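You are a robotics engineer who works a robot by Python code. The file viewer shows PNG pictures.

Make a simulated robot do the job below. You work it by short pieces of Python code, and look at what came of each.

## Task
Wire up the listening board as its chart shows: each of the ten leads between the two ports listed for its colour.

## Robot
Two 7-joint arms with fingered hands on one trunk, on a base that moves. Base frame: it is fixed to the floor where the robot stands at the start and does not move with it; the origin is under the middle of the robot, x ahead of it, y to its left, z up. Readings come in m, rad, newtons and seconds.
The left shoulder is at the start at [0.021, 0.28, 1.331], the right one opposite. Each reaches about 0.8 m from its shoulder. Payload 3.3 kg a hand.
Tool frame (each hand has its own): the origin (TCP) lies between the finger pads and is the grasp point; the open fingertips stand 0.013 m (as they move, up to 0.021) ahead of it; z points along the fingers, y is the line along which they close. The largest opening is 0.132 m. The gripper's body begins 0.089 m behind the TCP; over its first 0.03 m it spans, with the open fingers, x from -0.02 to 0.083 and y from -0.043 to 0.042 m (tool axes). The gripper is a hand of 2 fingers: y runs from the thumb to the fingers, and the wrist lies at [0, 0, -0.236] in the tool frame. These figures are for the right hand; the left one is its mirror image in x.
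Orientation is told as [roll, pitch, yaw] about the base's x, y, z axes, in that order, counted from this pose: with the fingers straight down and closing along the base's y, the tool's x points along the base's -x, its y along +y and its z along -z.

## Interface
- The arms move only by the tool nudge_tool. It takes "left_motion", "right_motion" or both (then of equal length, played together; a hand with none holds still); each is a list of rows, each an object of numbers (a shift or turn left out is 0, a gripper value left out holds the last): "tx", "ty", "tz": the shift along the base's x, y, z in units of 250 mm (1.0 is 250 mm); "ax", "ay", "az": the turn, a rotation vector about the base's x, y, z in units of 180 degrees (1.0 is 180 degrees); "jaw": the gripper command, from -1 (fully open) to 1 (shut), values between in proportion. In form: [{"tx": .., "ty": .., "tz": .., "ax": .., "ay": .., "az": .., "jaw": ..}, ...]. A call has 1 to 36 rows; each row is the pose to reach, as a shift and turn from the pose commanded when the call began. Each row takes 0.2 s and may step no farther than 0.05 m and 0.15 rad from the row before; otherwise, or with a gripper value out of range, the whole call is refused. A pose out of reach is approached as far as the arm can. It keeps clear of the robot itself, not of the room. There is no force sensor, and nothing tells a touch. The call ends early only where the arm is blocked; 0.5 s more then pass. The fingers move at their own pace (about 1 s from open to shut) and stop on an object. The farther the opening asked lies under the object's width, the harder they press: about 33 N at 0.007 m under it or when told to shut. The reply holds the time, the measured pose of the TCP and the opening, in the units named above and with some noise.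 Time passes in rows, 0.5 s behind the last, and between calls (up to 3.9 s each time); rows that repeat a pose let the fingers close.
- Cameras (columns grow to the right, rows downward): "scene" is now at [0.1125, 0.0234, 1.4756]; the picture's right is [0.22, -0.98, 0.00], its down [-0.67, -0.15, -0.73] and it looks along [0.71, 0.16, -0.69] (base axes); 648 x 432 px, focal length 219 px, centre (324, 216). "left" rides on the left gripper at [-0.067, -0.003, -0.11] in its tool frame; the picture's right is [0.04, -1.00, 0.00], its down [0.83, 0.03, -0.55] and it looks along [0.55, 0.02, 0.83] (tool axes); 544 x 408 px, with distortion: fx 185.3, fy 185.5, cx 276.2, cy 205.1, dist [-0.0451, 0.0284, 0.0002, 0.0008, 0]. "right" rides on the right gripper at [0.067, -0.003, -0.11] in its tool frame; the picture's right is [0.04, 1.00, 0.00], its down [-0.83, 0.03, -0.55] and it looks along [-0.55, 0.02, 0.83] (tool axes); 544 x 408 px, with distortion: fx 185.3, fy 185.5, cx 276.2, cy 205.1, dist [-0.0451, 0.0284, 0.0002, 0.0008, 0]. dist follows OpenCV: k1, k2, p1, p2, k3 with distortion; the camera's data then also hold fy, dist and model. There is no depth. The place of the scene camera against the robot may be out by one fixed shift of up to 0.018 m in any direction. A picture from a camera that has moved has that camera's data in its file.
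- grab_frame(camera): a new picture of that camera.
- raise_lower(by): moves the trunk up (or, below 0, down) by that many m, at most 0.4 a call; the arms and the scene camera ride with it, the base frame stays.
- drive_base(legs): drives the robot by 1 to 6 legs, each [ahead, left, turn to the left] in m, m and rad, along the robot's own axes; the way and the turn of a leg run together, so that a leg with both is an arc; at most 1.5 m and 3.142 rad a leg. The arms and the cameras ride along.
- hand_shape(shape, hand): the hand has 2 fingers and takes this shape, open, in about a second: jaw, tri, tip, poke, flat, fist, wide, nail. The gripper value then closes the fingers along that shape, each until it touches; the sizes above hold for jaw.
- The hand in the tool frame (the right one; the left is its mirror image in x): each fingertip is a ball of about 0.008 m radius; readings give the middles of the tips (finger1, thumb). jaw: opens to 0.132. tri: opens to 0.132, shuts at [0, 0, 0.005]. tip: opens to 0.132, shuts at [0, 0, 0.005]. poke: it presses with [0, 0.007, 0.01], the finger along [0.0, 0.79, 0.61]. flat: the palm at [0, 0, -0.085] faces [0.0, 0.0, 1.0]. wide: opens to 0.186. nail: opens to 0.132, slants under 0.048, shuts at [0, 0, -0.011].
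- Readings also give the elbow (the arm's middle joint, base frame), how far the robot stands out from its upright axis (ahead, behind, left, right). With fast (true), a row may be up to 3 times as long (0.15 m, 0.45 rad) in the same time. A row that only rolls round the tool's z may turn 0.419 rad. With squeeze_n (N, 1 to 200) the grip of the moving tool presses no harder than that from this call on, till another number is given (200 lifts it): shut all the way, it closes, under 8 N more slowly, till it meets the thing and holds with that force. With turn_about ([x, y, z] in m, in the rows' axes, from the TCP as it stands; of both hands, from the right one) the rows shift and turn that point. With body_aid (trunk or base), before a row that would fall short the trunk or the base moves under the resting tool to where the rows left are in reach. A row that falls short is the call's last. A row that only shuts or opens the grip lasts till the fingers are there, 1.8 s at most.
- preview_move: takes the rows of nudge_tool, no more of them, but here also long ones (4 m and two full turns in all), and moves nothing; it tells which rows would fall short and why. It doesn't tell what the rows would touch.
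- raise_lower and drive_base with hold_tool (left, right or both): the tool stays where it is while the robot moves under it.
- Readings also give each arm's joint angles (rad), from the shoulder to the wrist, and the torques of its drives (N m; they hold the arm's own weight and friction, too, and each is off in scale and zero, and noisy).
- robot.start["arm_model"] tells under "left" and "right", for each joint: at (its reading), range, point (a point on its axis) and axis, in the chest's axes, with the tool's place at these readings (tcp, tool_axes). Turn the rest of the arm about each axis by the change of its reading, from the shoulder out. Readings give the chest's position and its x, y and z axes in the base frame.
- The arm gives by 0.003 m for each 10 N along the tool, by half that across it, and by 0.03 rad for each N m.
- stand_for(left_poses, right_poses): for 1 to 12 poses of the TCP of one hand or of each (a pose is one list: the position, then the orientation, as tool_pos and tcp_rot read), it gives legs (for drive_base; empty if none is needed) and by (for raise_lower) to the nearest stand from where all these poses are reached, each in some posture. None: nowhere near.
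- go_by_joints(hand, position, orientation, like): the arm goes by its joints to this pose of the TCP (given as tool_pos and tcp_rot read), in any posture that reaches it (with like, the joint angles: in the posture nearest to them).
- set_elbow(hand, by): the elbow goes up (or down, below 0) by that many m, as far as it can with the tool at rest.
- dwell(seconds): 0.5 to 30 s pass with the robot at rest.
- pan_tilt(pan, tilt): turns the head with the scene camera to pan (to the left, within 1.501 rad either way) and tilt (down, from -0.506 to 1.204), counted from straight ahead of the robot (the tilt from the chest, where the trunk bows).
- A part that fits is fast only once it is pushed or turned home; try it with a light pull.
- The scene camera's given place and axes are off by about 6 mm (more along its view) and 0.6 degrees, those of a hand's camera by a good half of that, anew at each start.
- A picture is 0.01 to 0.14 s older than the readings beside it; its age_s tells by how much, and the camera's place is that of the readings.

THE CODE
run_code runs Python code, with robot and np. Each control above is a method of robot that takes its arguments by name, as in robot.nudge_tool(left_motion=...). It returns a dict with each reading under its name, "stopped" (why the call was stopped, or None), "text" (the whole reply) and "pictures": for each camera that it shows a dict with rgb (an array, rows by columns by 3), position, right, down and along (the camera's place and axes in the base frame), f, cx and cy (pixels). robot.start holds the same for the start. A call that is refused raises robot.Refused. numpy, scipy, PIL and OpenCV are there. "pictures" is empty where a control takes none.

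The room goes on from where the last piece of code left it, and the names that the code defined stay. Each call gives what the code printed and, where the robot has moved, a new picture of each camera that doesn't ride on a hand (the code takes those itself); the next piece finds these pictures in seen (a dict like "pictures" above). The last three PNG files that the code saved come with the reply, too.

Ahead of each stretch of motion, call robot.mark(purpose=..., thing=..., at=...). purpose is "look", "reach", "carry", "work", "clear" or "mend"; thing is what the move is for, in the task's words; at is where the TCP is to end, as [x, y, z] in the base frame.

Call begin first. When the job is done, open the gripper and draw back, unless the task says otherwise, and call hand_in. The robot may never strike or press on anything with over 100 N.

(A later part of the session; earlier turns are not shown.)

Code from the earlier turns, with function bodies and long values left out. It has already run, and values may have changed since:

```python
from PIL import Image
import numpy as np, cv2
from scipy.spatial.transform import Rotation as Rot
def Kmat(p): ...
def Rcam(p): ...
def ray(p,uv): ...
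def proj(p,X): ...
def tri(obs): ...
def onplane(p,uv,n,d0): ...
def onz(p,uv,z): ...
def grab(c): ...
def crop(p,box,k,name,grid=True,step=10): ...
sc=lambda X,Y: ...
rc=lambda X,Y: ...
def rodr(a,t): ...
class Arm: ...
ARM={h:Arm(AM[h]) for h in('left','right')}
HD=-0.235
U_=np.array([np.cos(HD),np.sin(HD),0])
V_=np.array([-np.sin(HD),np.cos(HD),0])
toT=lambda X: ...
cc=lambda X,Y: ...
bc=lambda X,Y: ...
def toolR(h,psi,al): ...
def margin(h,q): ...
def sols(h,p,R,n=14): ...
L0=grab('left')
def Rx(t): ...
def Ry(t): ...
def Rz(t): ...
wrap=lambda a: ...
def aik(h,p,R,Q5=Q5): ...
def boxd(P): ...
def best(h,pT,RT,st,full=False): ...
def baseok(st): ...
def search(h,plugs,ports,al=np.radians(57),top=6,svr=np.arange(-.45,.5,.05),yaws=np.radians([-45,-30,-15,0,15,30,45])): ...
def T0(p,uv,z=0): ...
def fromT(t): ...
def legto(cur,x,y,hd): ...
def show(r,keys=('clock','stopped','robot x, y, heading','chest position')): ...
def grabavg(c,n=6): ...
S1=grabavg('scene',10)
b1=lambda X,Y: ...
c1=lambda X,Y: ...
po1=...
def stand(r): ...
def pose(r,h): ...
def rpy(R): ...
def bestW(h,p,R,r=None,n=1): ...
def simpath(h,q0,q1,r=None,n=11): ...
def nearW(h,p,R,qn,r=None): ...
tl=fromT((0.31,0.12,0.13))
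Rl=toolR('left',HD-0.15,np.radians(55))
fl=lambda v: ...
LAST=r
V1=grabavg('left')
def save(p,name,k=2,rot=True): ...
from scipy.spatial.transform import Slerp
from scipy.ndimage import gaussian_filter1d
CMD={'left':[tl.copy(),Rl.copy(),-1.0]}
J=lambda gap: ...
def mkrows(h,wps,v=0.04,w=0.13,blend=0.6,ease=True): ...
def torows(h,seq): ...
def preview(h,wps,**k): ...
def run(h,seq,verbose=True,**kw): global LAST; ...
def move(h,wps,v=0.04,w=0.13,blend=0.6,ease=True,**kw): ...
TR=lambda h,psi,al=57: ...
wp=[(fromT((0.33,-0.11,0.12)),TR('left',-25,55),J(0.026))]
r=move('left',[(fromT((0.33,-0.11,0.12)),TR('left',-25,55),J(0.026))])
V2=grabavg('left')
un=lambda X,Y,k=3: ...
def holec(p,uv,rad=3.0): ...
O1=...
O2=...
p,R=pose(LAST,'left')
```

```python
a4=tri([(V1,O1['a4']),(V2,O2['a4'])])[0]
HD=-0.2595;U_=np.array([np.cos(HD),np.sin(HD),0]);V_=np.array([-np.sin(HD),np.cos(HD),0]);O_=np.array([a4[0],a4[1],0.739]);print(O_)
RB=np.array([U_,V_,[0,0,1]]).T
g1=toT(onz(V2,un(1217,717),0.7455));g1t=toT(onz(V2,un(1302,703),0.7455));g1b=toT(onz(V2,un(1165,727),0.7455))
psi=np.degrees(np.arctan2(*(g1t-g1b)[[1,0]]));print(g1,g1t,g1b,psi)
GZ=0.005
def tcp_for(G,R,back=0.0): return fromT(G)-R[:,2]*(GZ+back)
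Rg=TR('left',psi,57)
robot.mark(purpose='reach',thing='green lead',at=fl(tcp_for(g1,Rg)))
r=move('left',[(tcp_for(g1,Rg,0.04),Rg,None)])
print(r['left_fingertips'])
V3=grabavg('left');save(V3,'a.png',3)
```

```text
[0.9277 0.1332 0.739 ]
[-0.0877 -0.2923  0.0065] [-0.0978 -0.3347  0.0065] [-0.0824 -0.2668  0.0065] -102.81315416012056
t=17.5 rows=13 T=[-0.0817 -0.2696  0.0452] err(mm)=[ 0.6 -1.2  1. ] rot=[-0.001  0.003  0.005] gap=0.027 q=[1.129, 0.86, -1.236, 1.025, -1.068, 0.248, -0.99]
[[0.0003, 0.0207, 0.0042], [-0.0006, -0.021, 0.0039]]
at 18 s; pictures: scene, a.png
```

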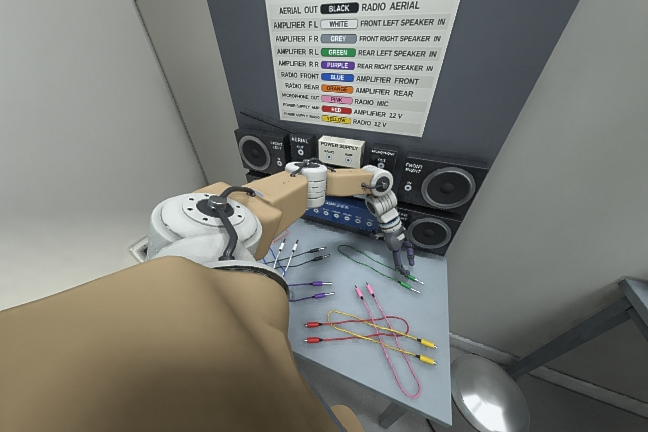

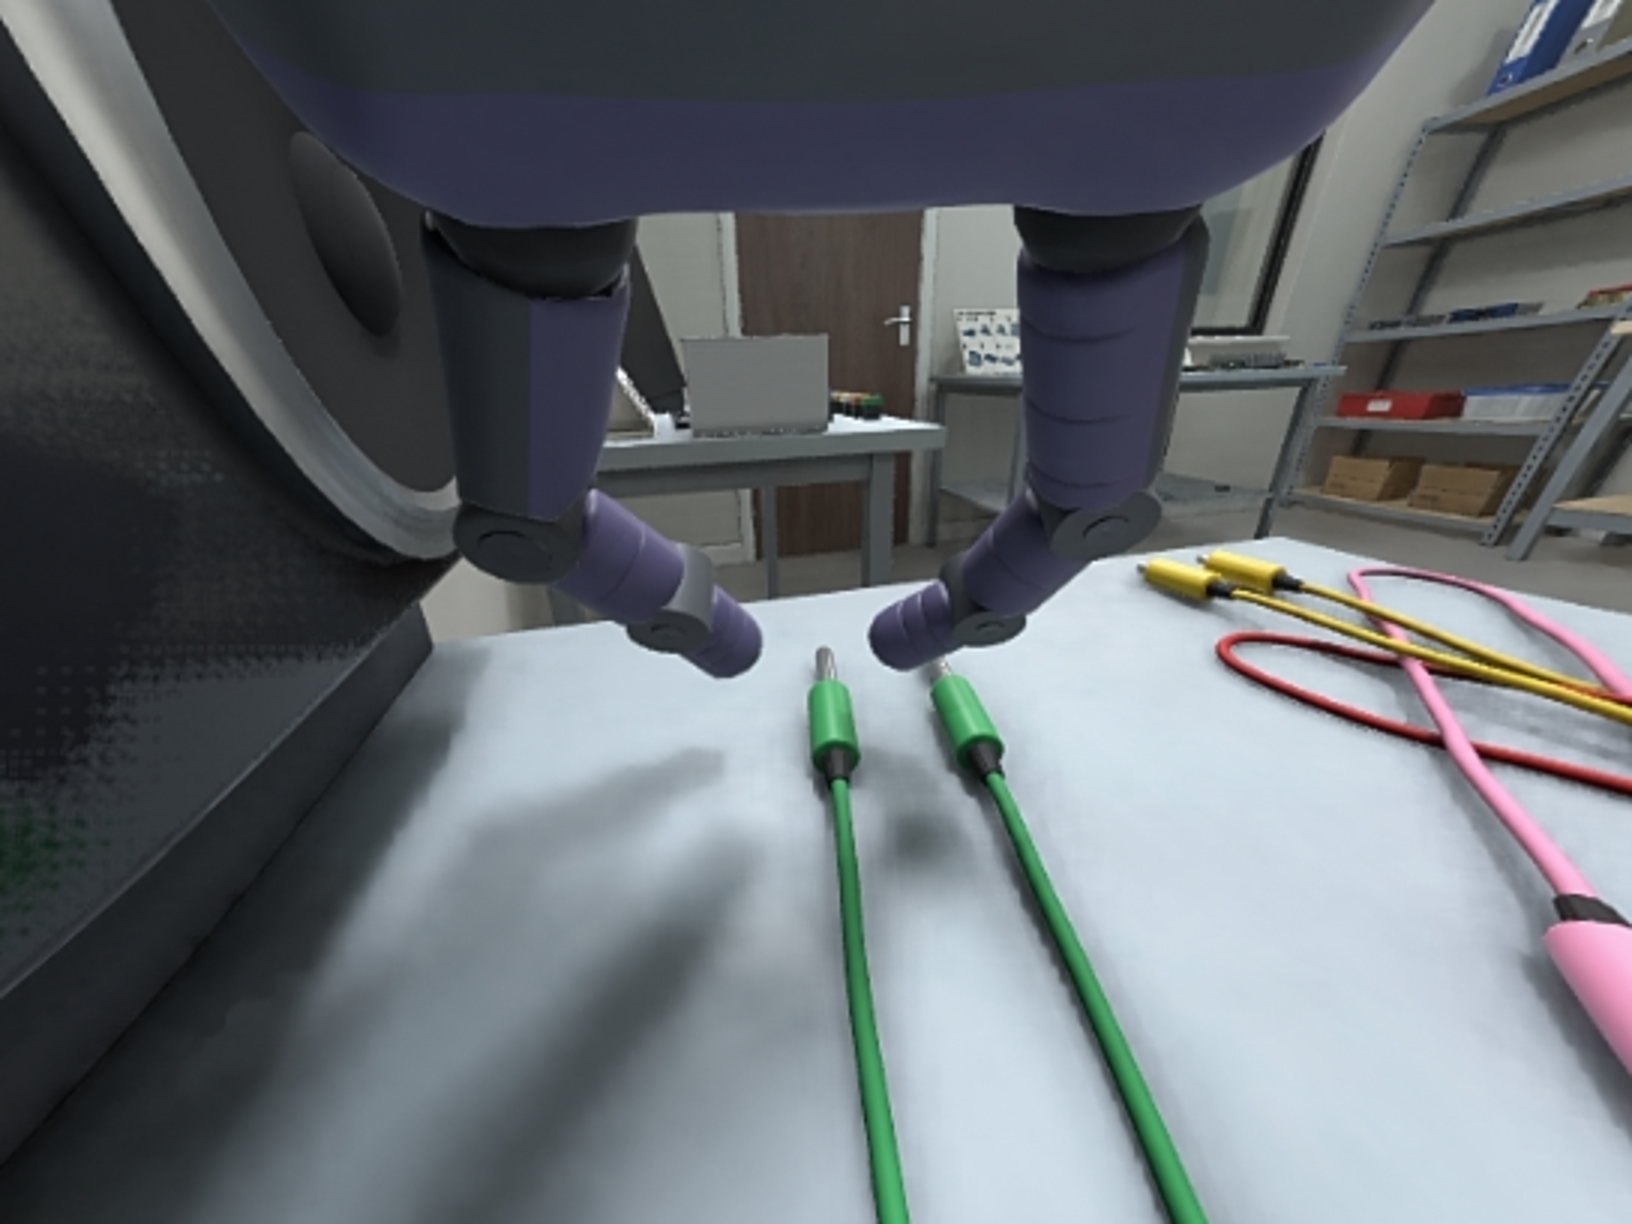

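```python
def zoom(p,c,hw,hh,k,name=None,marks=(),polys=(),gamma=1.0):
    # upright crop; labels are in upright pixel coordinates (543-u,407-v)
    rgb=255*(np.clip(p['rgb'],0,255)/255)**gamma;rgb=rgb[::-1,::-1];cx,cy=int(round(c[0])),int(round(c[1]))
    x0,y0=cx-hw,cy-hh
    im=np.array(Image.fromarray(rgb.astype(np.uint8)).crop((x0,y0,cx+hw,cy+hh)).resize((2*hw*k,2*hh*k),Image.BICUBIC))
    tp=lambda uv:((np.array([543,407])-np.array(uv)-[x0,y0]+.5)*k-.5)
    for P,col in polys: cv2.polylines(im,[np.round(tp(P)*16).astype(np.int32)],True,col,1,cv2.LINE_AA,4)
    for m in marks:
        q=np.round(tp(m)).astype(int);cv2.drawMarker(im,(int(q[0]),int(q[1])),(255,0,0),cv2.MARKER_CROSS,9,1)
    st=5 if k>=8 else 10
    for x in range((x0//st+1)*st,cx+hw,st):
        X=int((x-x0+.5)*k);cv2.line(im,(X,0),(X,6),(255,255,0),1)
        if x%(2*st)==0:cv2.putText(im,str(x),(X-12,18),0,0.4,(255,255,0),1)
    for y in range((y0//st+1)*st,cy+hh,st):
        Y=int((y-y0+.5)*k);cv2.line(im,(0,Y),(6,Y),(255,255,0),1)
        if y%(2*st)==0:cv2.putText(im,str(y),(8,Y+4),0,0.4,(255,255,0),1)
    if name:Image.fromarray(im).save(name)
    return im
up=lambda uv:np.array([543,407])-np.array(uv,float)
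zoom(V3,(280,230),65,42,10,'a.png');zoom(V2,(430,250),55,32,10,'b.png');zoom(V2,(65,178),62,30,10,'c.png')
```

```text
at 18 s; pictures: a.png, b.png, c.png
```

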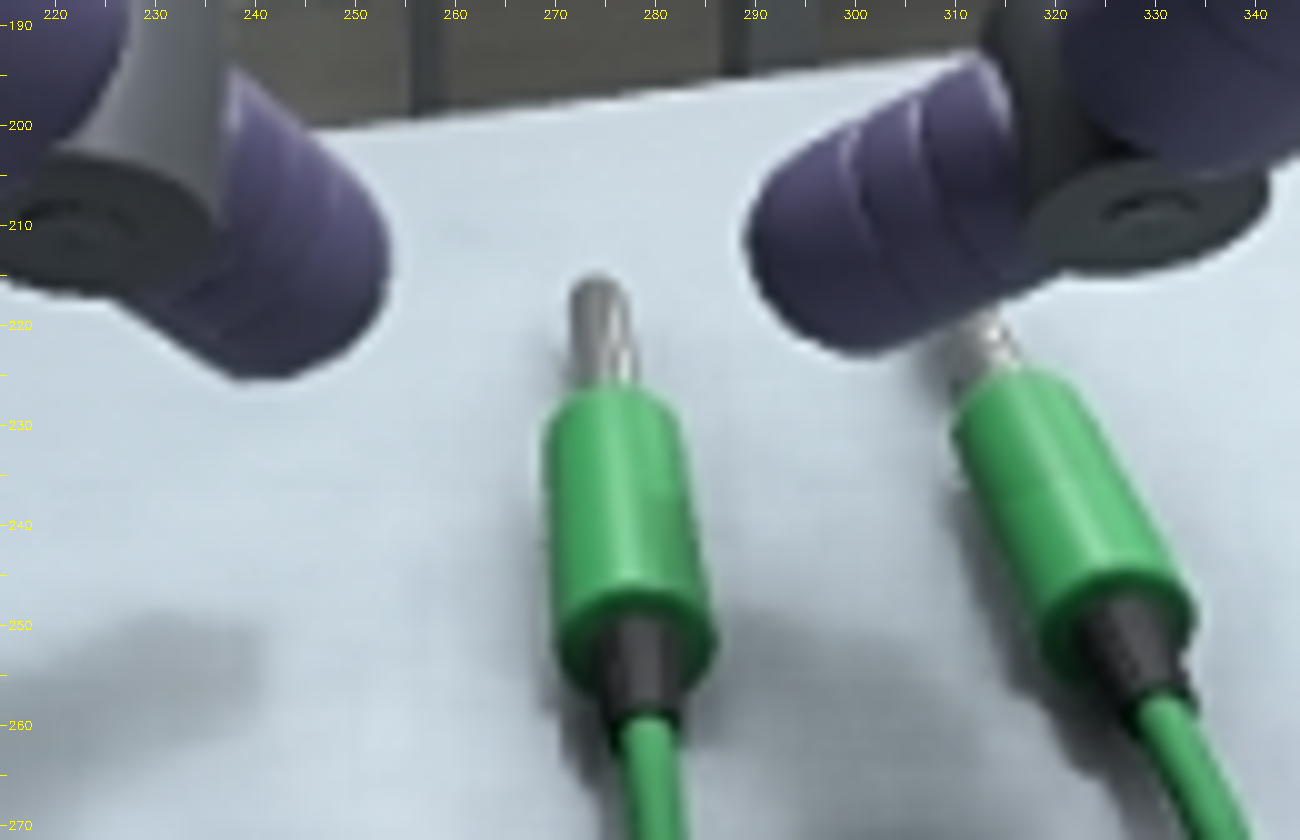

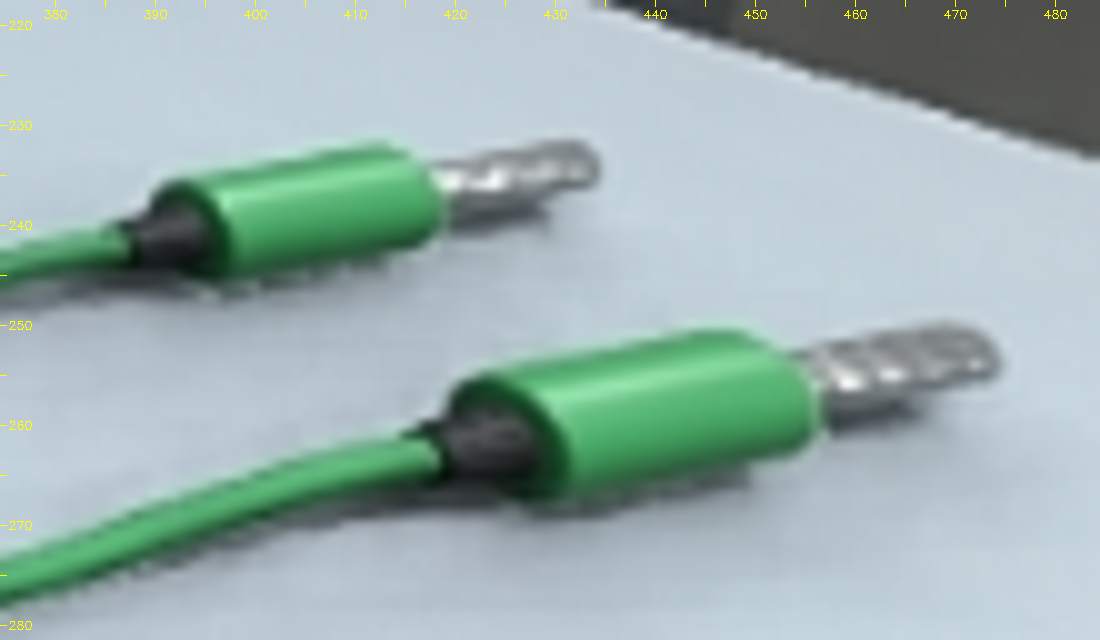

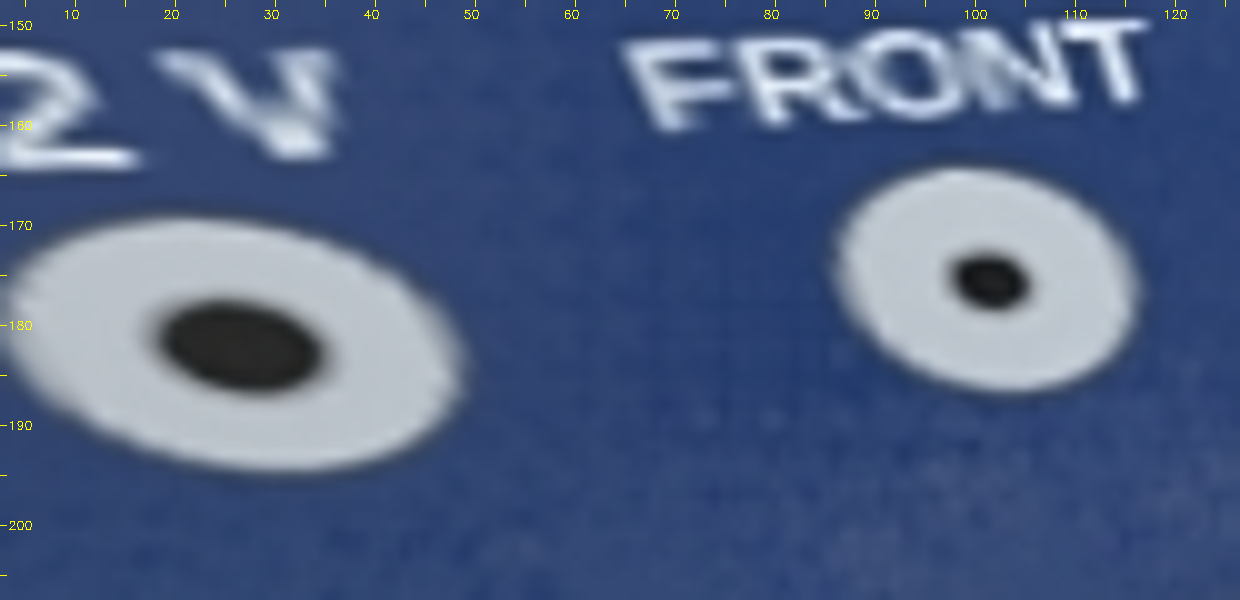

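```python
from scipy.ndimage import map_coordinates, gaussian_filter
from scipy.optimize import least_squares
p,R=pose(LAST,'left');print('cam in tool',R.T@(V3['position']-p),'\n',R.T@Rcam(V3))
for i in range(3):
    g=robot.grab_frame(camera='left');print(g.keys() if i==0 else '',g['pictures']['left']['position'],g.get('left_tool_pos'),g.get('clock'))
def circ(c,a,r,th):
    e1=np.cross(a,[0,0,1.]);e1/=np.linalg.norm(e1);e2=np.cross(e1,a)
    return c+r*(np.cos(th)[:,None]*e1+np.sin(th)[:,None]*e2)
def sil_pts(cam,c,a,D,n=8):
    # returns 3D points and outward 3D offsets, tags
    rb,hb,rp,Lp=D;P=[];N=[];tag=[]
    w=cam-c;wa=w@a;wp=w-wa*a;d=np.linalg.norm(wp);e=wp/d;f=np.cross(a,e)
    def side(r,s0,s1,n,t):
        ca=r/d;sa=np.sqrt(1-ca*ca)
        for sg in(1,-1):
            nn=ca*e+sg*sa*f
            for s in np.linspace(s0,s1,n):P.append(c+s*a+r*nn);N.append(nn);tag.append(t)
    side(rb,-hb+.002,hb-.002,n+2,0)
    behind=wa<0
    ch=0.0003
    for th in np.linspace(-1.25,1.25,n+1):
        nn=np.cos(th)*e+np.sin(th)*f
        if behind:
            P.append(c+(hb-ch)*a+(rb-ch)*nn);N.append((nn+a)/1.414);tag.append(1)
            if abs(th)>0.6: m=-np.cos(th)*e+np.sin(th)*f;P.append(c-(hb-ch)*a+(rb-ch)*m);N.append((m-a)/1.414);tag.append(2)
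            P.append(c-(hb-ch)*a+(rb-ch)*nn);N.append((nn+a)/1.414);tag.append(5)
        else:
            P.append(c-(hb-ch)*a+(rb-ch)*nn);N.append((nn-a)/1.414);tag.append(2)
            if abs(th)>0.6: m=-np.cos(th)*e+np.sin(th)*f;P.append(c+(hb-ch)*a+(rb-ch)*m);N.append((m+a)/1.414);tag.append(1)
    hid=(rb*max(-wa+hb,0)/d) if behind else 0
    if hid+0.001<Lp-rp: side(rp,hb+hid+0.001,hb+Lp-rp,n-2,3)
    else: side(rp,hb+Lp-rp,hb+Lp-rp,n-2,9)
    t=c+(hb+Lp-rp)*a;v=t-cam;v/=np.linalg.norm(v);g=a-(a@v)*v;g/=np.linalg.norm(g);k=np.cross(v,g)
    for th in np.linspace(-1.2,1.2,n-1):
        nn=np.cos(th)*g+np.sin(th)*k;P.append(t+rp*nn);N.append(nn);tag.append(4 if hid<Lp else 9)
    return np.array(P),np.array(N),np.array(tag)
def edges(p,uv,nrm,rng_=2.5):
    s=np.arange(-rng_-1,rng_+1.01,0.125);X=uv[:,None,:]+s[None,:,None]*nrm[:,None,:]
    if '_sm' not in p: p['_sm']=gaussian_filter(p['rgb'].astype(float),(0.5,0.5,0))
    I=np.stack([map_coordinates(p['_sm'][...,c],[X[...,1],X[...,0]],order=3,mode='nearest') for c in range(3)],-1)
    G=np.linalg.norm(I[:,8:]-I[:,:-8],axis=-1);ss=s[4:-4]
    Gw=G*np.exp(-0.5*(ss/(rng_*1.0))**2);i=np.argmax(Gw,1)
    for _ in range(10):
        ii=np.arange(len(i));i=np.where((i<len(ss)-1)&(G[ii,np.minimum(i+1,len(ss)-1)]>G[ii,i]),i+1,np.where((i>0)&(G[ii,np.maximum(i-1,0)]>G[ii,i]),i-1,i))
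    return ss[i],G[np.arange(len(i)),i]
def sil2d(p,c,a,D):
    P,N,tag=sil_pts(p['position'],c,a,D);uv=proj(p,P)
    # normal from the contour's own tangent
    v=P-p['position'];v/=np.linalg.norm(v,axis=1)[:,None]
    rad=(P-c)-((P-c)@a)[:,None]*a;tan=np.cross(a,rad);tan[(tag==0)|(tag==3)|(tag==9)]=a
    m=tag==4;tan[m]=np.cross(v[m],N[m]);tan/=np.linalg.norm(tan,axis=1)[:,None]
    t2=proj(p,P+1e-4*tan)-uv;n2=np.c_[-t2[:,1],t2[:,0]];n2/=np.linalg.norm(n2,axis=1)[:,None]+1e-12
    return uv,n2,tag
def axis(psi,el=0.): return RB@np.array([np.cos(el)*np.cos(psi),np.cos(el)*np.sin(psi),np.sin(el)])
def fitplug(views,build,x0,prior=None,its=(3,2,1.5,1.2),mask=None,skip=(9,)):
    x=np.array(x0,float)
    for rg in its:
        obs=[]
        for j,p in enumerate(views):
            c,a,D=build(x,j);uv,n2,tag=sil2d(p,c,a,D);s,g=edges(p,uv,n2,rg)
            w=np.clip(g/40,0,1)*(~np.isin(tag,skip))*(np.abs(s)<rg+.3)
            if mask: w=w*mask(p,uv,j)
            obs.append((uv+s[:,None]*n2,n2,w))
        def res(x):
            o=[]
            for j,p in enumerate(views):
                c,a,D=build(x,j);uv=proj(p,sil_pts(p['position'],c,a,D)[0]);q,n2,w=obs[j]
                if len(uv)!=len(q): return np.full(sum(len(b[0]) for b in obs)+(len(prior(x)) if prior else 0),10.)
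                o.append(w*((uv-q)*n2).sum(1)/0.3)
            if prior:o.append(prior(x))
            return np.concatenate(o)
        s=least_squares(res,x,loss='soft_l1',f_scale=1.0,x_scale='jac');x=s.x
    return x,obs,np.sqrt(np.mean(s.fun**2))*.3
def showfit(p,c,a,D,obs=None,k=10,hw=40,hh=36,name=None,marks=(),gamma=1.0):
    uv,n2,tag=sil2d(p,c,a,D);polys=[(np.array([u-0.35*np.array([-n[1],n[0]]),u+0.35*np.array([-n[1],n[0]])]),(255,0,255)) for u,n,t in zip(uv,n2,tag) if t!=9]
    return zoom(p,up(proj(p,c+0.008*a)),hw,hh,k,name,marks=marks,polys=polys,gamma=gamma)
ims=[];FG={}
for nm,p,uv,ps in [('g1v2',V2,(405.3,238.3),-103),('g2v2',V2,(438,258.8),-104),('g1v3',V3,(276.8,241.5),-103),('g2v3',V3,(321.7,239.7),-104)]:
    c0=toT(onz(p,up(uv),0.7455))
    build=lambda x,j:(fromT([x[0],x[1],0.0065]),axis(x[2]),x[3:7])
    x,obs,e=fitplug([p],build,[c0[0],c0[1],np.radians(ps),0.0065,0.0155,0.0032,0.03]);print(nm,x[:2],np.degrees(x[2]).round(1),x[3:]*1e3,e);FG[nm]=x
    ims.append(showfit(p,*build(x,0),k=8,hw=40,hh=32))
Image.fromarray(np.vstack([np.hstack(ims[:2]),np.hstack(ims[2:])])).save('a.png')
```

```text
cam in tool [-0.0677 -0.0019 -0.1094] 
 [[ 0.04    0.8323  0.5528]
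 [-0.9992  0.0335  0.0219]
 [-0.0002 -0.5533  0.833 ]]
dict_keys(['stopped', 'text', 'taken', 'pictures']) [ 0.835  -0.0039  0.8388] None None
 [ 0.835  -0.0039  0.8388] None None
 [ 0.835  -0.0039  0.8388] None None
g1v2 [-0.0875 -0.2898] -101.6 [ 6.4495 16.0373  2.373  31.4709] 0.5085109218151568
g2v2 [-0.1255 -0.2788] -101.5 [ 7.2663 15.9151  3.216  32.2407] 0.565400181229541
g1v3 [-0.0938 -0.2821] -103.7 [ 6.4191 15.3826  3.3906 28.6619] 0.21220421850257493
g2v3 [-0.1309 -0.2737] -103.8 [ 6.3859 15.4568  0.0276 37.8262] 0.20000420661943544
at 18 s; pictures: a.png
```

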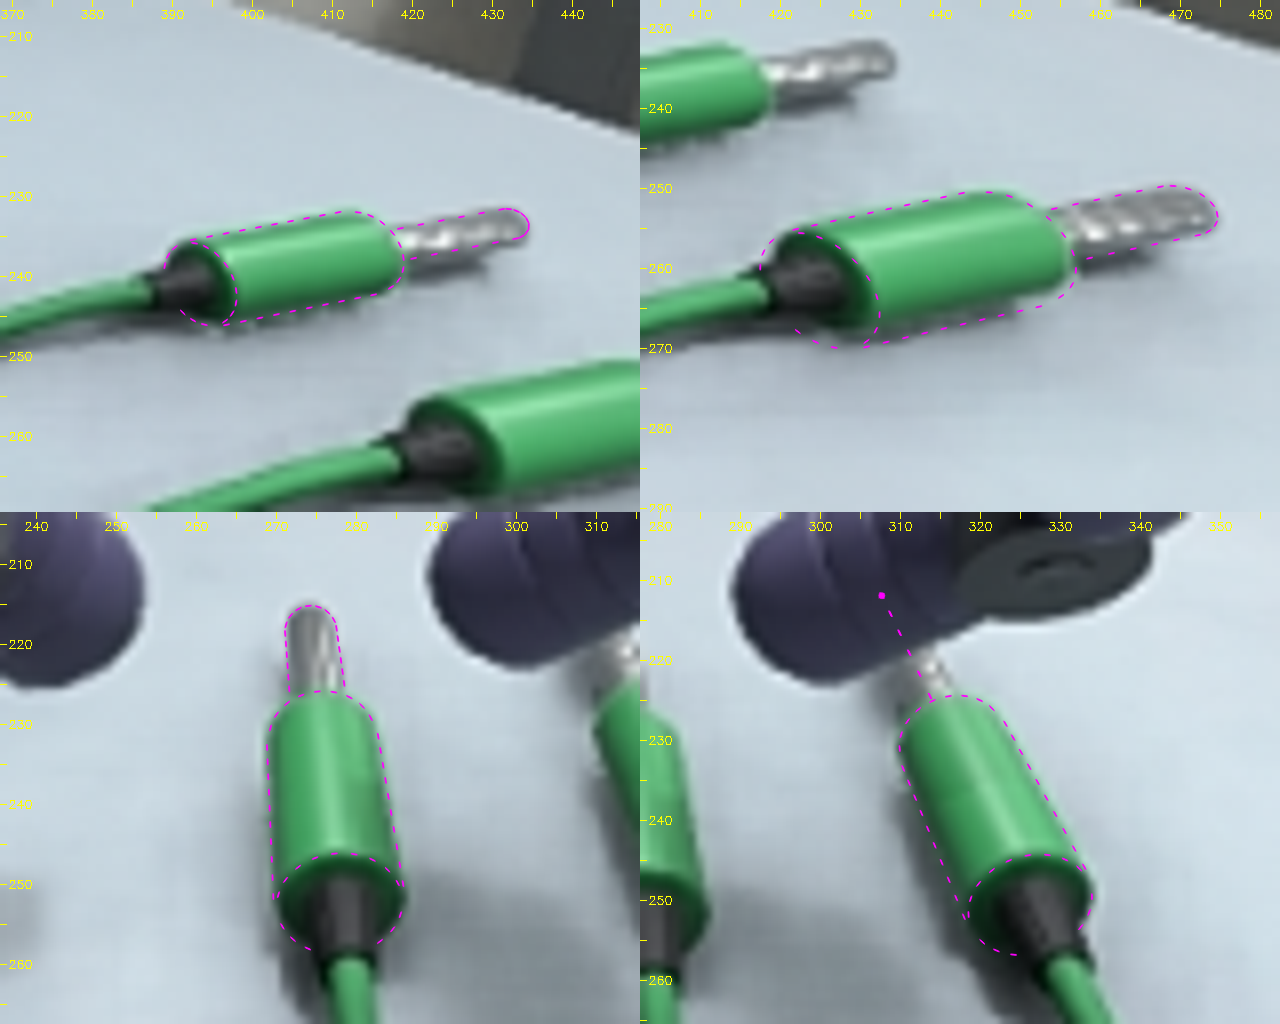

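```python
# nominal mount (tool frame), taken from the picture data
CAMT={'left':np.array([-0.067,-0.003,-0.110]),'right':np.array([0.067,-0.003,-0.110])}
def mountR(p,r,h): return pose(r,h)[1].T@Rcam(p)
CAMR={'left':Rot.from_matrix([mountR(robot.start and L0,robot.start,'left'),mountR(V3,LAST,'left')]).mean().as_matrix()}
print(CAMR)
HE={'left':np.zeros(6),'right':np.zeros(6)}
def toolof(p,h):
    q=p.get('raw',p);R=Rcam(q)@CAMR[h].T;return q['position']-R@CAMT[h],R
def corr(p,h,he=None):
    he=HE[h] if he is None else he
    raw=p.get('raw',p);t,R=toolof(raw,h);Rc=R@Rot.from_rotvec(he[3:]).as_matrix()@CAMR[h]
    q=dict(p);q['raw']={k:raw[k] for k in('position','right','down','along')};q['position']=t+R@(CAMT[h]+he[:3]);q['right'],q['down'],q['along']=Rc.T;return q
x=FG['g1v3'];c=fromT([x[0],x[1],.0065]);a=axis(x[2]);g1r3=proj(V3,c-x[4]*a);g1t3=proj(V3,c+(x[4]+x[6]-x[5])*a)
x=FG['g2v3'];c=fromT([x[0],x[1],.0065]);a=axis(x[2]);g2r3=proj(V3,c-x[4]*a)
print(up(g1r3),up(g1t3),up(g2r3))
TRK={'a3':[(V1,O1['a3']),(V2,O2['a3'])],'a4':[(V1,O1['a4']),(V2,O2['a4'])],'a7':[(V1,O1['a7']),(V2,O2['a7'])],'RR':[(V1,O1['RR']),(V2,O2['RR'])],
 'g1r':[(V2,up((393.7,240.7))),(V3,g1r3)],'g1t':[(V2,up((431.8,234.0))),(V3,g1t3)],'g2r':[(V2,up((425.2,261.0))),(V3,g2r3)],
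 'bt1':[(V1,un(1079,776)),(V2,un(281,1058))],'bt2':[(V1,un(1200,817)),(V2,un(406,1136))],'corner':[(V1,un(1514,594)),(V2,un(1093,590)),(V3,un(433,647))]}
SIG={'corner':1.0,'bt1':.7,'bt2':.7}
names=list(TRK)
def res(x):
    he=x[:6];o=[he[:3]/0.002,he[3:]/0.004];P=x[6:].reshape(-1,3);cache={}
    for n,X in zip(names,P):
        for p,uv in TRK[n]:
            if id(p) not in cache: cache[id(p)]=corr(p,'left',he)
            o.append((proj(cache[id(p)],X)-uv)/SIG.get(n,0.3))
    t,R=toolof(V3,'left');o.append((proj(cache[id(V3)],t+R@[0,0,0.0047])-up((271.15,212.15)))/0.7)
    z=dict(zip(names,P[:,2]));o.append(np.array([z['g1r']-z['g1t'],z['g1r']-z['g2r'],z['g1r']-z['bt1'],z['g1r']-z['bt2']])/0.0007)
    return np.concatenate(o)
x0=np.r_[np.zeros(6),np.concatenate([tri(TRK[n])[0] for n in names])]
s=least_squares(res,x0,x_scale='jac');cov=np.linalg.inv(s.jac.T@s.jac);sd=np.sqrt(np.diag(cov))
print('he',s.x[:6]*1e3,sd[:6]*1e3,'cost',s.cost);print(np.round(s.fun,1))
for i,n in enumerate(names):print(n,toT(s.x[6+3*i:9+3*i]),sd[6+3*i:9+3*i]*1e3)
```

```text
{'left': array([[ 0.0407,  0.8322,  0.553 ],
       [-0.9992,  0.0336,  0.023 ],
       [ 0.0006, -0.5535,  0.8329]])}
[277.9839 252.8511] [274.3655 218.4595] [326.387  250.9467]
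he [-0.6474 -3.9379 -0.4044  5.6325  1.9334 -4.6166] [0.6313 0.4702 0.7042 2.054  3.2098 2.0779] cost 37.31408947673581
[-0.3 -2.  -0.2  1.4  0.5 -1.2  0.   1.  -0.  -0.5  0.   0.9 -0.  -0.5  0.   1.  -0.1 -0.7  0.   0.8 -0.  -0.6  0.1 -2.   0.7  0.3  1.  -2.6  0.3
  2.   0.7 -1.3  0.1  0.9 -1.3  2.7  0.5 -0.2 -0.9  2.6  0.3 -0.4 -0.3  0.3  0.  -0.4  0.3 -0.1 -3.9 -0.1 -0.8 -0.7  2.2  2. ]
a3 [0.0007 0.0455 0.1028] [0.7938 0.8303 0.7323]
a4 [0.0012 0.0055 0.103 ] [0.7546 0.8019 0.7306]
a7 [ 0.0022 -0.1139  0.1037] [0.926  0.9125 0.7418]
RR [ 0.0029 -0.2029  0.1062] [1.2058 1.6547 0.7667]
g1r [-0.0842 -0.2652  0.0089] [0.4001 0.5048 0.6566]
g1t [-0.097  -0.3188  0.0095] [0.47   0.8258 0.7258]
g2r [-0.1204 -0.2568  0.0094] [0.3653 0.4231 0.6623]
bt1 [-0.0738  0.0151  0.0074] [0.7096 0.7556 0.768 ]
bt2 [-0.1013 -0.0108  0.0075] [0.5757 0.6692 0.7531]
corner [ 0.0447 -0.3755  0.0048] [1.9893 7.9343 3.0388]
at 18 s; pictures: none, as the robot has not moved
```

```python
HE['left']=s.x[:6].copy()
t,R=toolof(V3,'left');print('cam-derived minus cmd',(t-CMD['left'][0])*1e3,Rot.from_matrix(R@CMD['left'][1].T).as_rotvec())
DJ=np.array([0.0064,0.0153,0.0032,0.029])
V3c=corr(V3,'left');c0=toT(onz(V3c,up((276.8,241.5)),0.739+0.009))
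build=lambda x,j:(fromT([x[0],x[1],0.009]),axis(x[2]),x[3:7])
x,obs,e=fitplug([V3c],build,[c0[0],c0[1],np.radians(-103),*DJ]);print(x[:2],np.degrees(x[2]),x[3:]*1e3,e)
Rg=TR('left',np.degrees(x[2]),57);G=np.array([x[0],x[1],0.0135])
r=move('left',[(tcp_for(G,Rg),Rg,None)],v=0.025)
V4=grabavg('left');print(r['left_fingertips'],r['left_joint torques'])
t,R=toolof(V4,'left');print('cam-derived minus cmd',(t-CMD['left'][0])*1e3,Rot.from_matrix(R@CMD['left'][1].T).as_rotvec())
zoom(V4,(272,215),60,45,10,'a.png');
```

```text
cam-derived minus cmd [-0.4913 -0.619   0.0151] [-0.0006  0.0028  0.0057]
[-0.0878 -0.2796] -103.31699876090174 [ 6.2608 15.0754  3.3094 28.0408] 0.20948588437877305
t=18.3 rows=2 T=[-0.0865 -0.2787  0.0201] err(mm)=[ 0.6 -1.7  2.4] rot=[0.001 0.001 0.003] gap=0.027 q=[1.103, 0.798, -1.265, 0.939, -1.019, 0.262, -1.03]
[[0.0003, 0.0207, 0.0042], [-0.0006, -0.021, 0.0039]] [12.51, 4.39, 4.79, 1.56, 0.56, 0.25, 0.08]
cam-derived minus cmd [ 1.251  -2.4737  0.3689] [ 0.001  -0.0014  0.003 ]
at 18 s; pictures: scene, a.png
```

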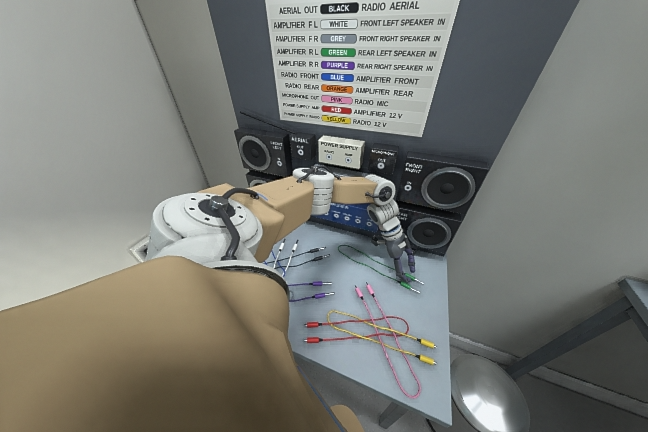

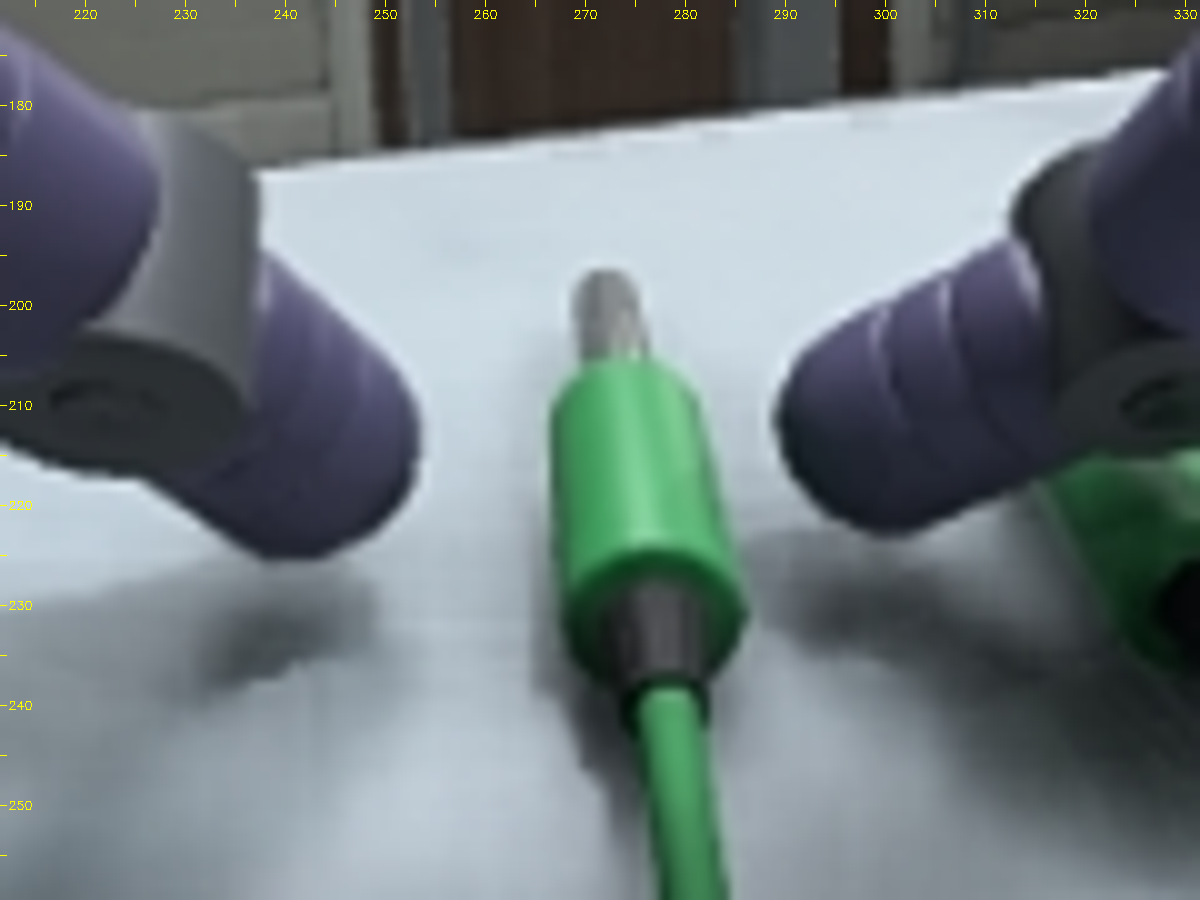

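```python
g=robot.grab_frame(camera='left');print(g['text'],g['taken'])
V4b=grabavg('left');print((V4b['position']-V4['position'])*1e3,np.abs(V4b['rgb']-V4['rgb']).mean())
V4c=corr(V4b,'left')
ims=[]
for Vc in(V3c,V4c):
    build=lambda x,j:(fromT([x[0],x[1],0.009]),axis(x[2]),x[3:7])
    x,obs,e=fitplug([Vc],build,[-0.0878,-0.2796,np.radians(-103.3),*DJ]);print(x[:2],np.degrees(x[2]),x[3:]*1e3,e)
    ims.append(showfit(Vc,*build(x,0),k=8))
build=lambda x,j:(fromT(x[:3]),axis(x[3],x[4]),x[5:9])
x,obs,e=fitplug([V3c,V4c],build,[-0.0878,-0.2796,.009,np.radians(-103.3),0,*DJ]);print(x[:3],np.degrees(x[3:5]),x[5:]*1e3,e)
Image.fromarray(np.hstack(ims)).save('a.png')
t,R=toolof(V4b,'left');print('G',toT(t+R@[0,0,GZ]))
C,A=stand(LAST);pf,Rf=ARM['left'].fk(np.array(LAST['left_joint angles']));print('fk',toT(C+A@pf),toT(t),toT(CMD['left'][0]))
```

```text
taken 
[0. 0. 0.] 1.6077640410739462
[-0.0878 -0.2796] -103.29496560293464 [ 6.2677 15.0432  3.3119 28.0926] 0.21528340618476172
[-0.0857 -0.2777] -103.10003663857391 [ 6.0894 14.8263  3.0399 27.2176] 0.16831790674739422
[-0.0908 -0.2932 -0.0004] [-102.3901    4.5371] [ 7.0242 14.7631  3.0286 27.0766] 0.6809283113042646
G [-0.0859 -0.2817  0.0139]
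fk [-0.0886 -0.2793  0.022 ] [-0.0853 -0.279   0.0181] [-0.0872 -0.2769  0.0177]
at 18 s; pictures: a.png
```

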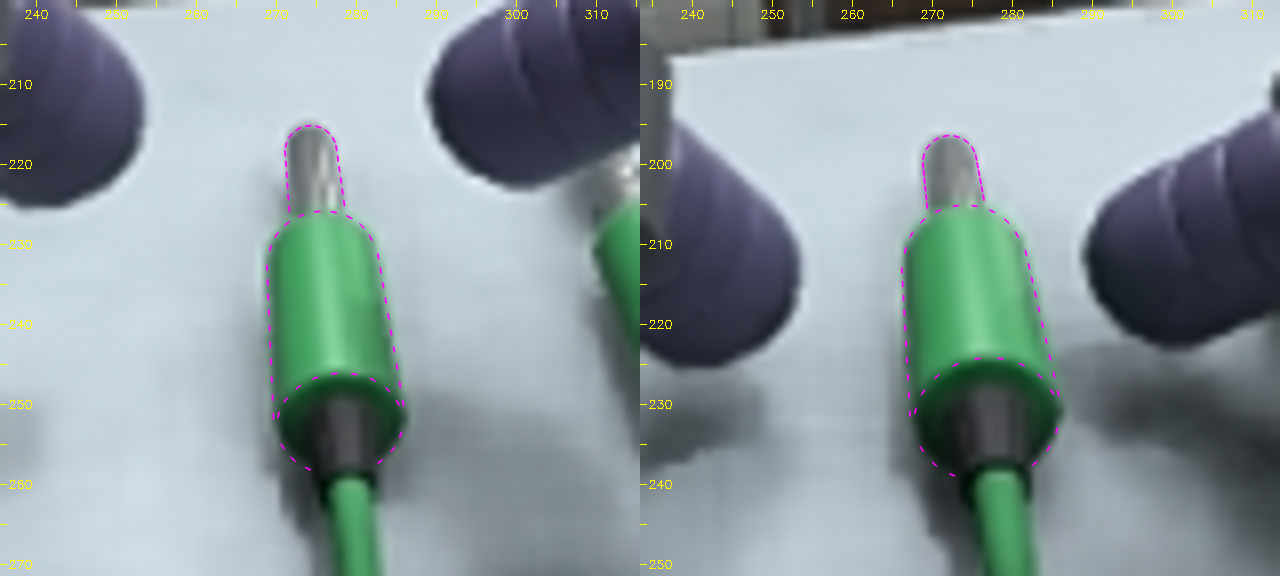

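```python
Rg=CMD['left'][1];right=np.cross(axis(np.radians(-103.3)),[0,0,1]);fw=axis(np.radians(-103.3))
r=move('left',[(CMD['left'][0]+0.002*right+np.array([0,0,-0.005]),None,None)],v=0.004)
V5=grabavg('left');print(r['left_fingertips'],r['left_joint torques'])
t,R=toolof(V5,'left');print('cam-derived minus cmd',RB.T@(t-CMD['left'][0])*1e3,Rot.from_matrix(R@CMD['left'][1].T).as_rotvec())
def intool(p,h,he=None):
    he=HE[h] if he is None else he
    q=dict(p);Rc=Rot.from_rotvec(he[3:]).as_matrix()@CAMR[h];q['position']=CAMT[h]+he[:3];q['right'],q['down'],q['along']=Rc.T;return q
def atpose(p,h,t,R):
    q=intool(p,h);q['position']=t+R@q['position']
    for k in('right','down','along'):q[k]=R@q[k]
    return q
V5c=atpose(V5,'left',*CMD['left'][:2])
build=lambda x,j:(fromT([x[0],x[1],0.007]),axis(x[2]),x[3:7])
c0=toT(onz(V5c,up((272,215)),0.746))
x,obs,e=fitplug([V5c],build,[c0[0],c0[1],np.radians(-103.3),*DJ],its=(4,3,2,1.2));print(x[:2],np.degrees(x[2]),x[3:]*1e3,e)
showfit(V5c,*build(x,0),k=10,hw=60,hh=45,name='a.png');
```

```text
t=19.0 rows=2 T=[-0.0883 -0.2777  0.0144] err(mm)=[ 0.8 -1.2  1.7] rot=[-0.001 -0.001  0.004] gap=0.0275 q=[1.084, 0.806, -1.257, 0.958, -1.005, 0.251, -1.025]
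[[0.0003, 0.0207, 0.0042], [0.0003, -0.022, 0.0046]] [10.26, 3.37, 3.48, 1.71, 0.09, 0.08, 0.08]
cam-derived minus cmd [ 0.64   -0.6778  1.5985] [-0.0014 -0.0032  0.0042]
[-0.0871 -0.2767] -103.43010294863547 [ 6.1215 14.8703  3.0216 27.3983] 0.18394869930972788
at 19 s; pictures: scene, a.png
```

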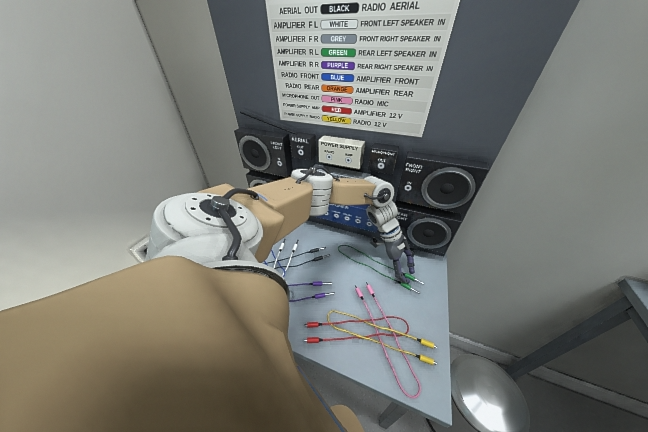

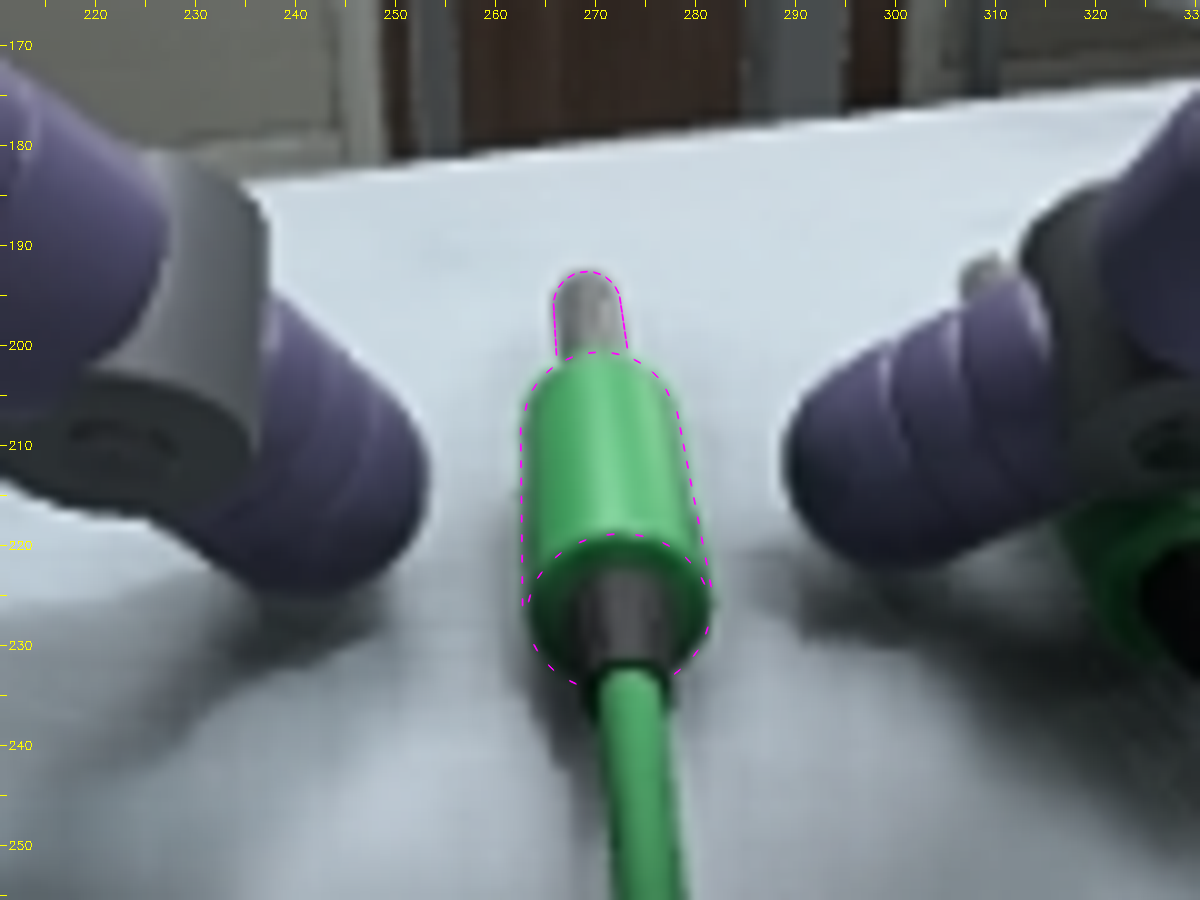

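```python
p0,R0g,_=CMD['left']
r=run('left',[(p0+[0,0,0.0005],R0g,1.0)]);print(r['left_fingertips'],r['left_joint torques'])
V6=grabavg('left')
robot.mark(purpose='carry',thing='green lead',at=fl(fromT((-0.02,0.08,0.103))))
r=move('left',[(p0+[0,0,0.012],None,None,0.008),(p0+[0,0,0.05],None,None,0.02)]);print(r['left_fingertips'],r['left_joint torques'])
V7=grabavg('left')
Image.fromarray(np.hstack([zoom(V6,(272,215),40,45,9),zoom(V7,(272,215),40,45,9)])).save('a.png');save(V7,'b.png')
```

```text
t=19.7 rows=1 T=[-0.088  -0.2781  0.0146] err(mm)=[ 1.1 -1.7  1.4] rot=[-0.002 -0.002  0.004] gap=0.0165 q=[1.084, 0.806, -1.257, 0.962, -1.004, 0.25, -1.025]
[[0.0, 0.0153, 0.0053], [-0.0007, -0.0165, 0.0049]] [10.51, 4.03, 3.57, 1.67, -0.05, 0.13, 0.09]
t=21.7 rows=6 T=[-0.09   -0.2763  0.0631] err(mm)=[-0.9  0.2  0.4] rot=[0.    0.001 0.004] gap=0.0084 q=[1.143, 0.888, -1.204, 1.127, -1.101, 0.206, -0.93]
[[-0.0002, 0.0098, 0.004], [0.0005, -0.0107, 0.0042]] [12.15, 4.02, 5.39, 1.64, 0.56, 0.24, 0.07]
at 22 s; pictures: scene, a.png, b.png
```

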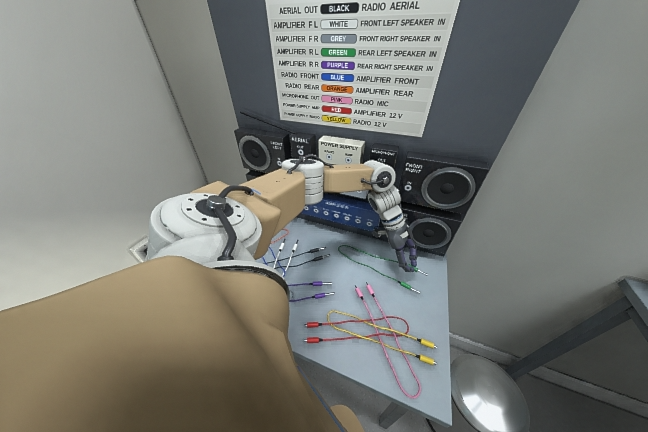

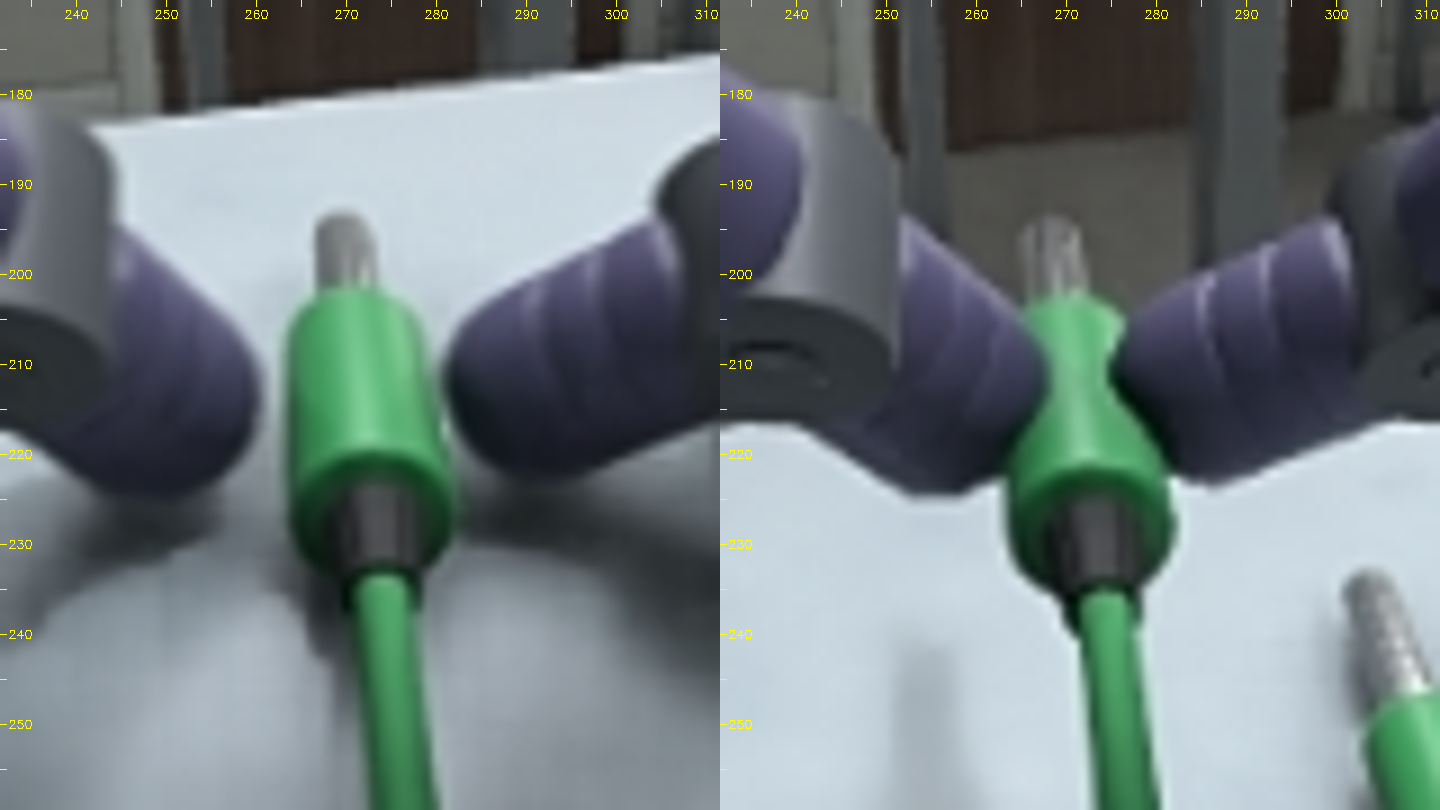

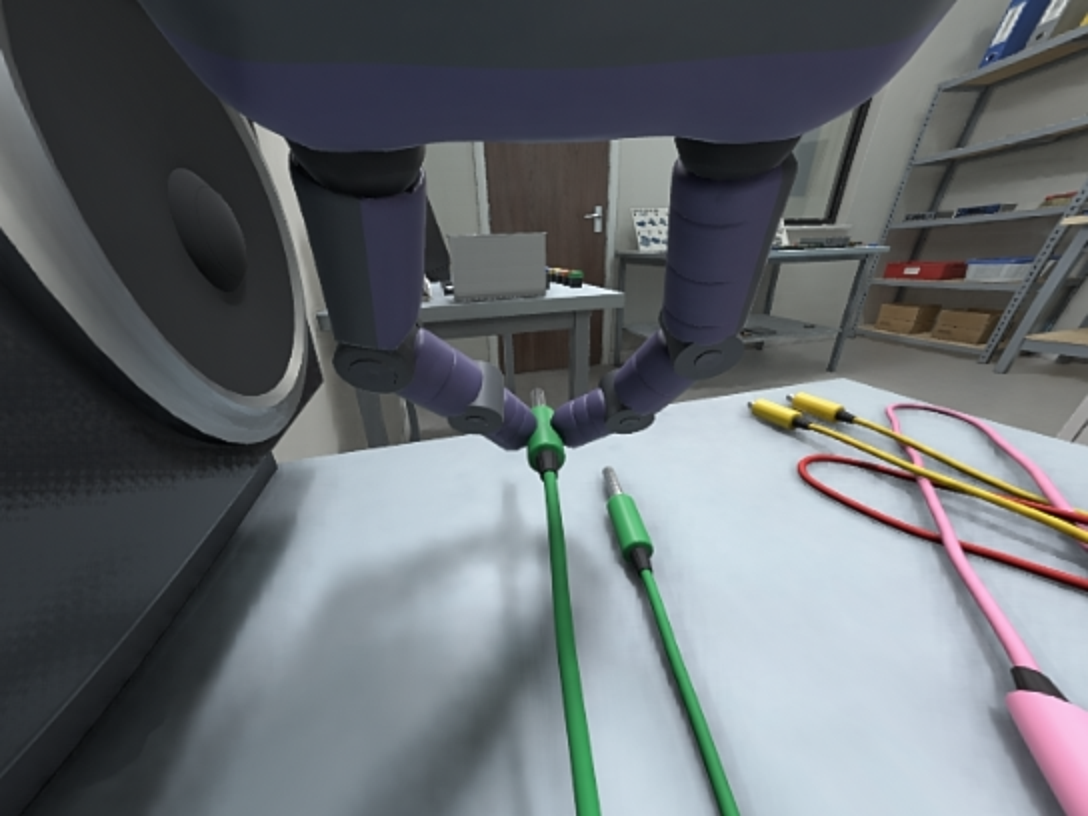

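```python
V8=grabavg('left')
def fingermask(p,uv,j):
    q=np.clip(np.round(uv).astype(int),0,[543,407]);m=p.get('_fm')
    if m is None:
        I=p['rgb'];pur=(I[...,2]>I[...,1]+8)&(I[...,0]>I[...,1]-3)&(I[...,2]-I[...,1]<50)&(I.max(2)<150)
        m=p['_fm']=cv2.dilate(cv2.morphologyEx(pur.astype(np.uint8),cv2.MORPH_OPEN,np.ones((3,3))),np.ones((5,5)))
    return 1.0-m[q[:,1],q[:,0]]
DJ=np.array([0.00615,0.0149,0.0031,0.0278])
Rn=toolR('left',HD,np.radians(57))   # nominal insertion attitude, G at the frame origin
ims=[]
for V in(V5,V6,V7,V8):
    Vc=atpose(V,'left',fromT([0,0,0])-Rn[:,2]*GZ,Rn)
    build=lambda x,j:(fromT(x[:3]),axis(x[3],x[4]),DJ)
    x,obs,e=fitplug([Vc],build,[0,0.002,-0.003,0,0],mask=fingermask,prior=lambda x:np.array([x[0]/0.01]));print(x[:3]*1e3,np.degrees(x[3:5]),e)
    ims.append(showfit(Vc,*build(x,0),k=10,hw=20,hh=30))
Image.fromarray(np.hstack(ims)).save('a.png')
```

```text
[-2.4461  1.9951 -1.8313] [-0.1031 -0.0241] 0.18947527165165054
[-2.3978  1.6352 -2.3148] [-0.2401 -0.0974] 0.368730815487371
[-1.5491  2.0137 -3.7109] [1.1586 1.1185] 0.22758647190214892
[-1.3612  2.0011 -3.8194] [1.1119 1.2194] 0.23106004503086036
at 22 s; pictures: a.png
```

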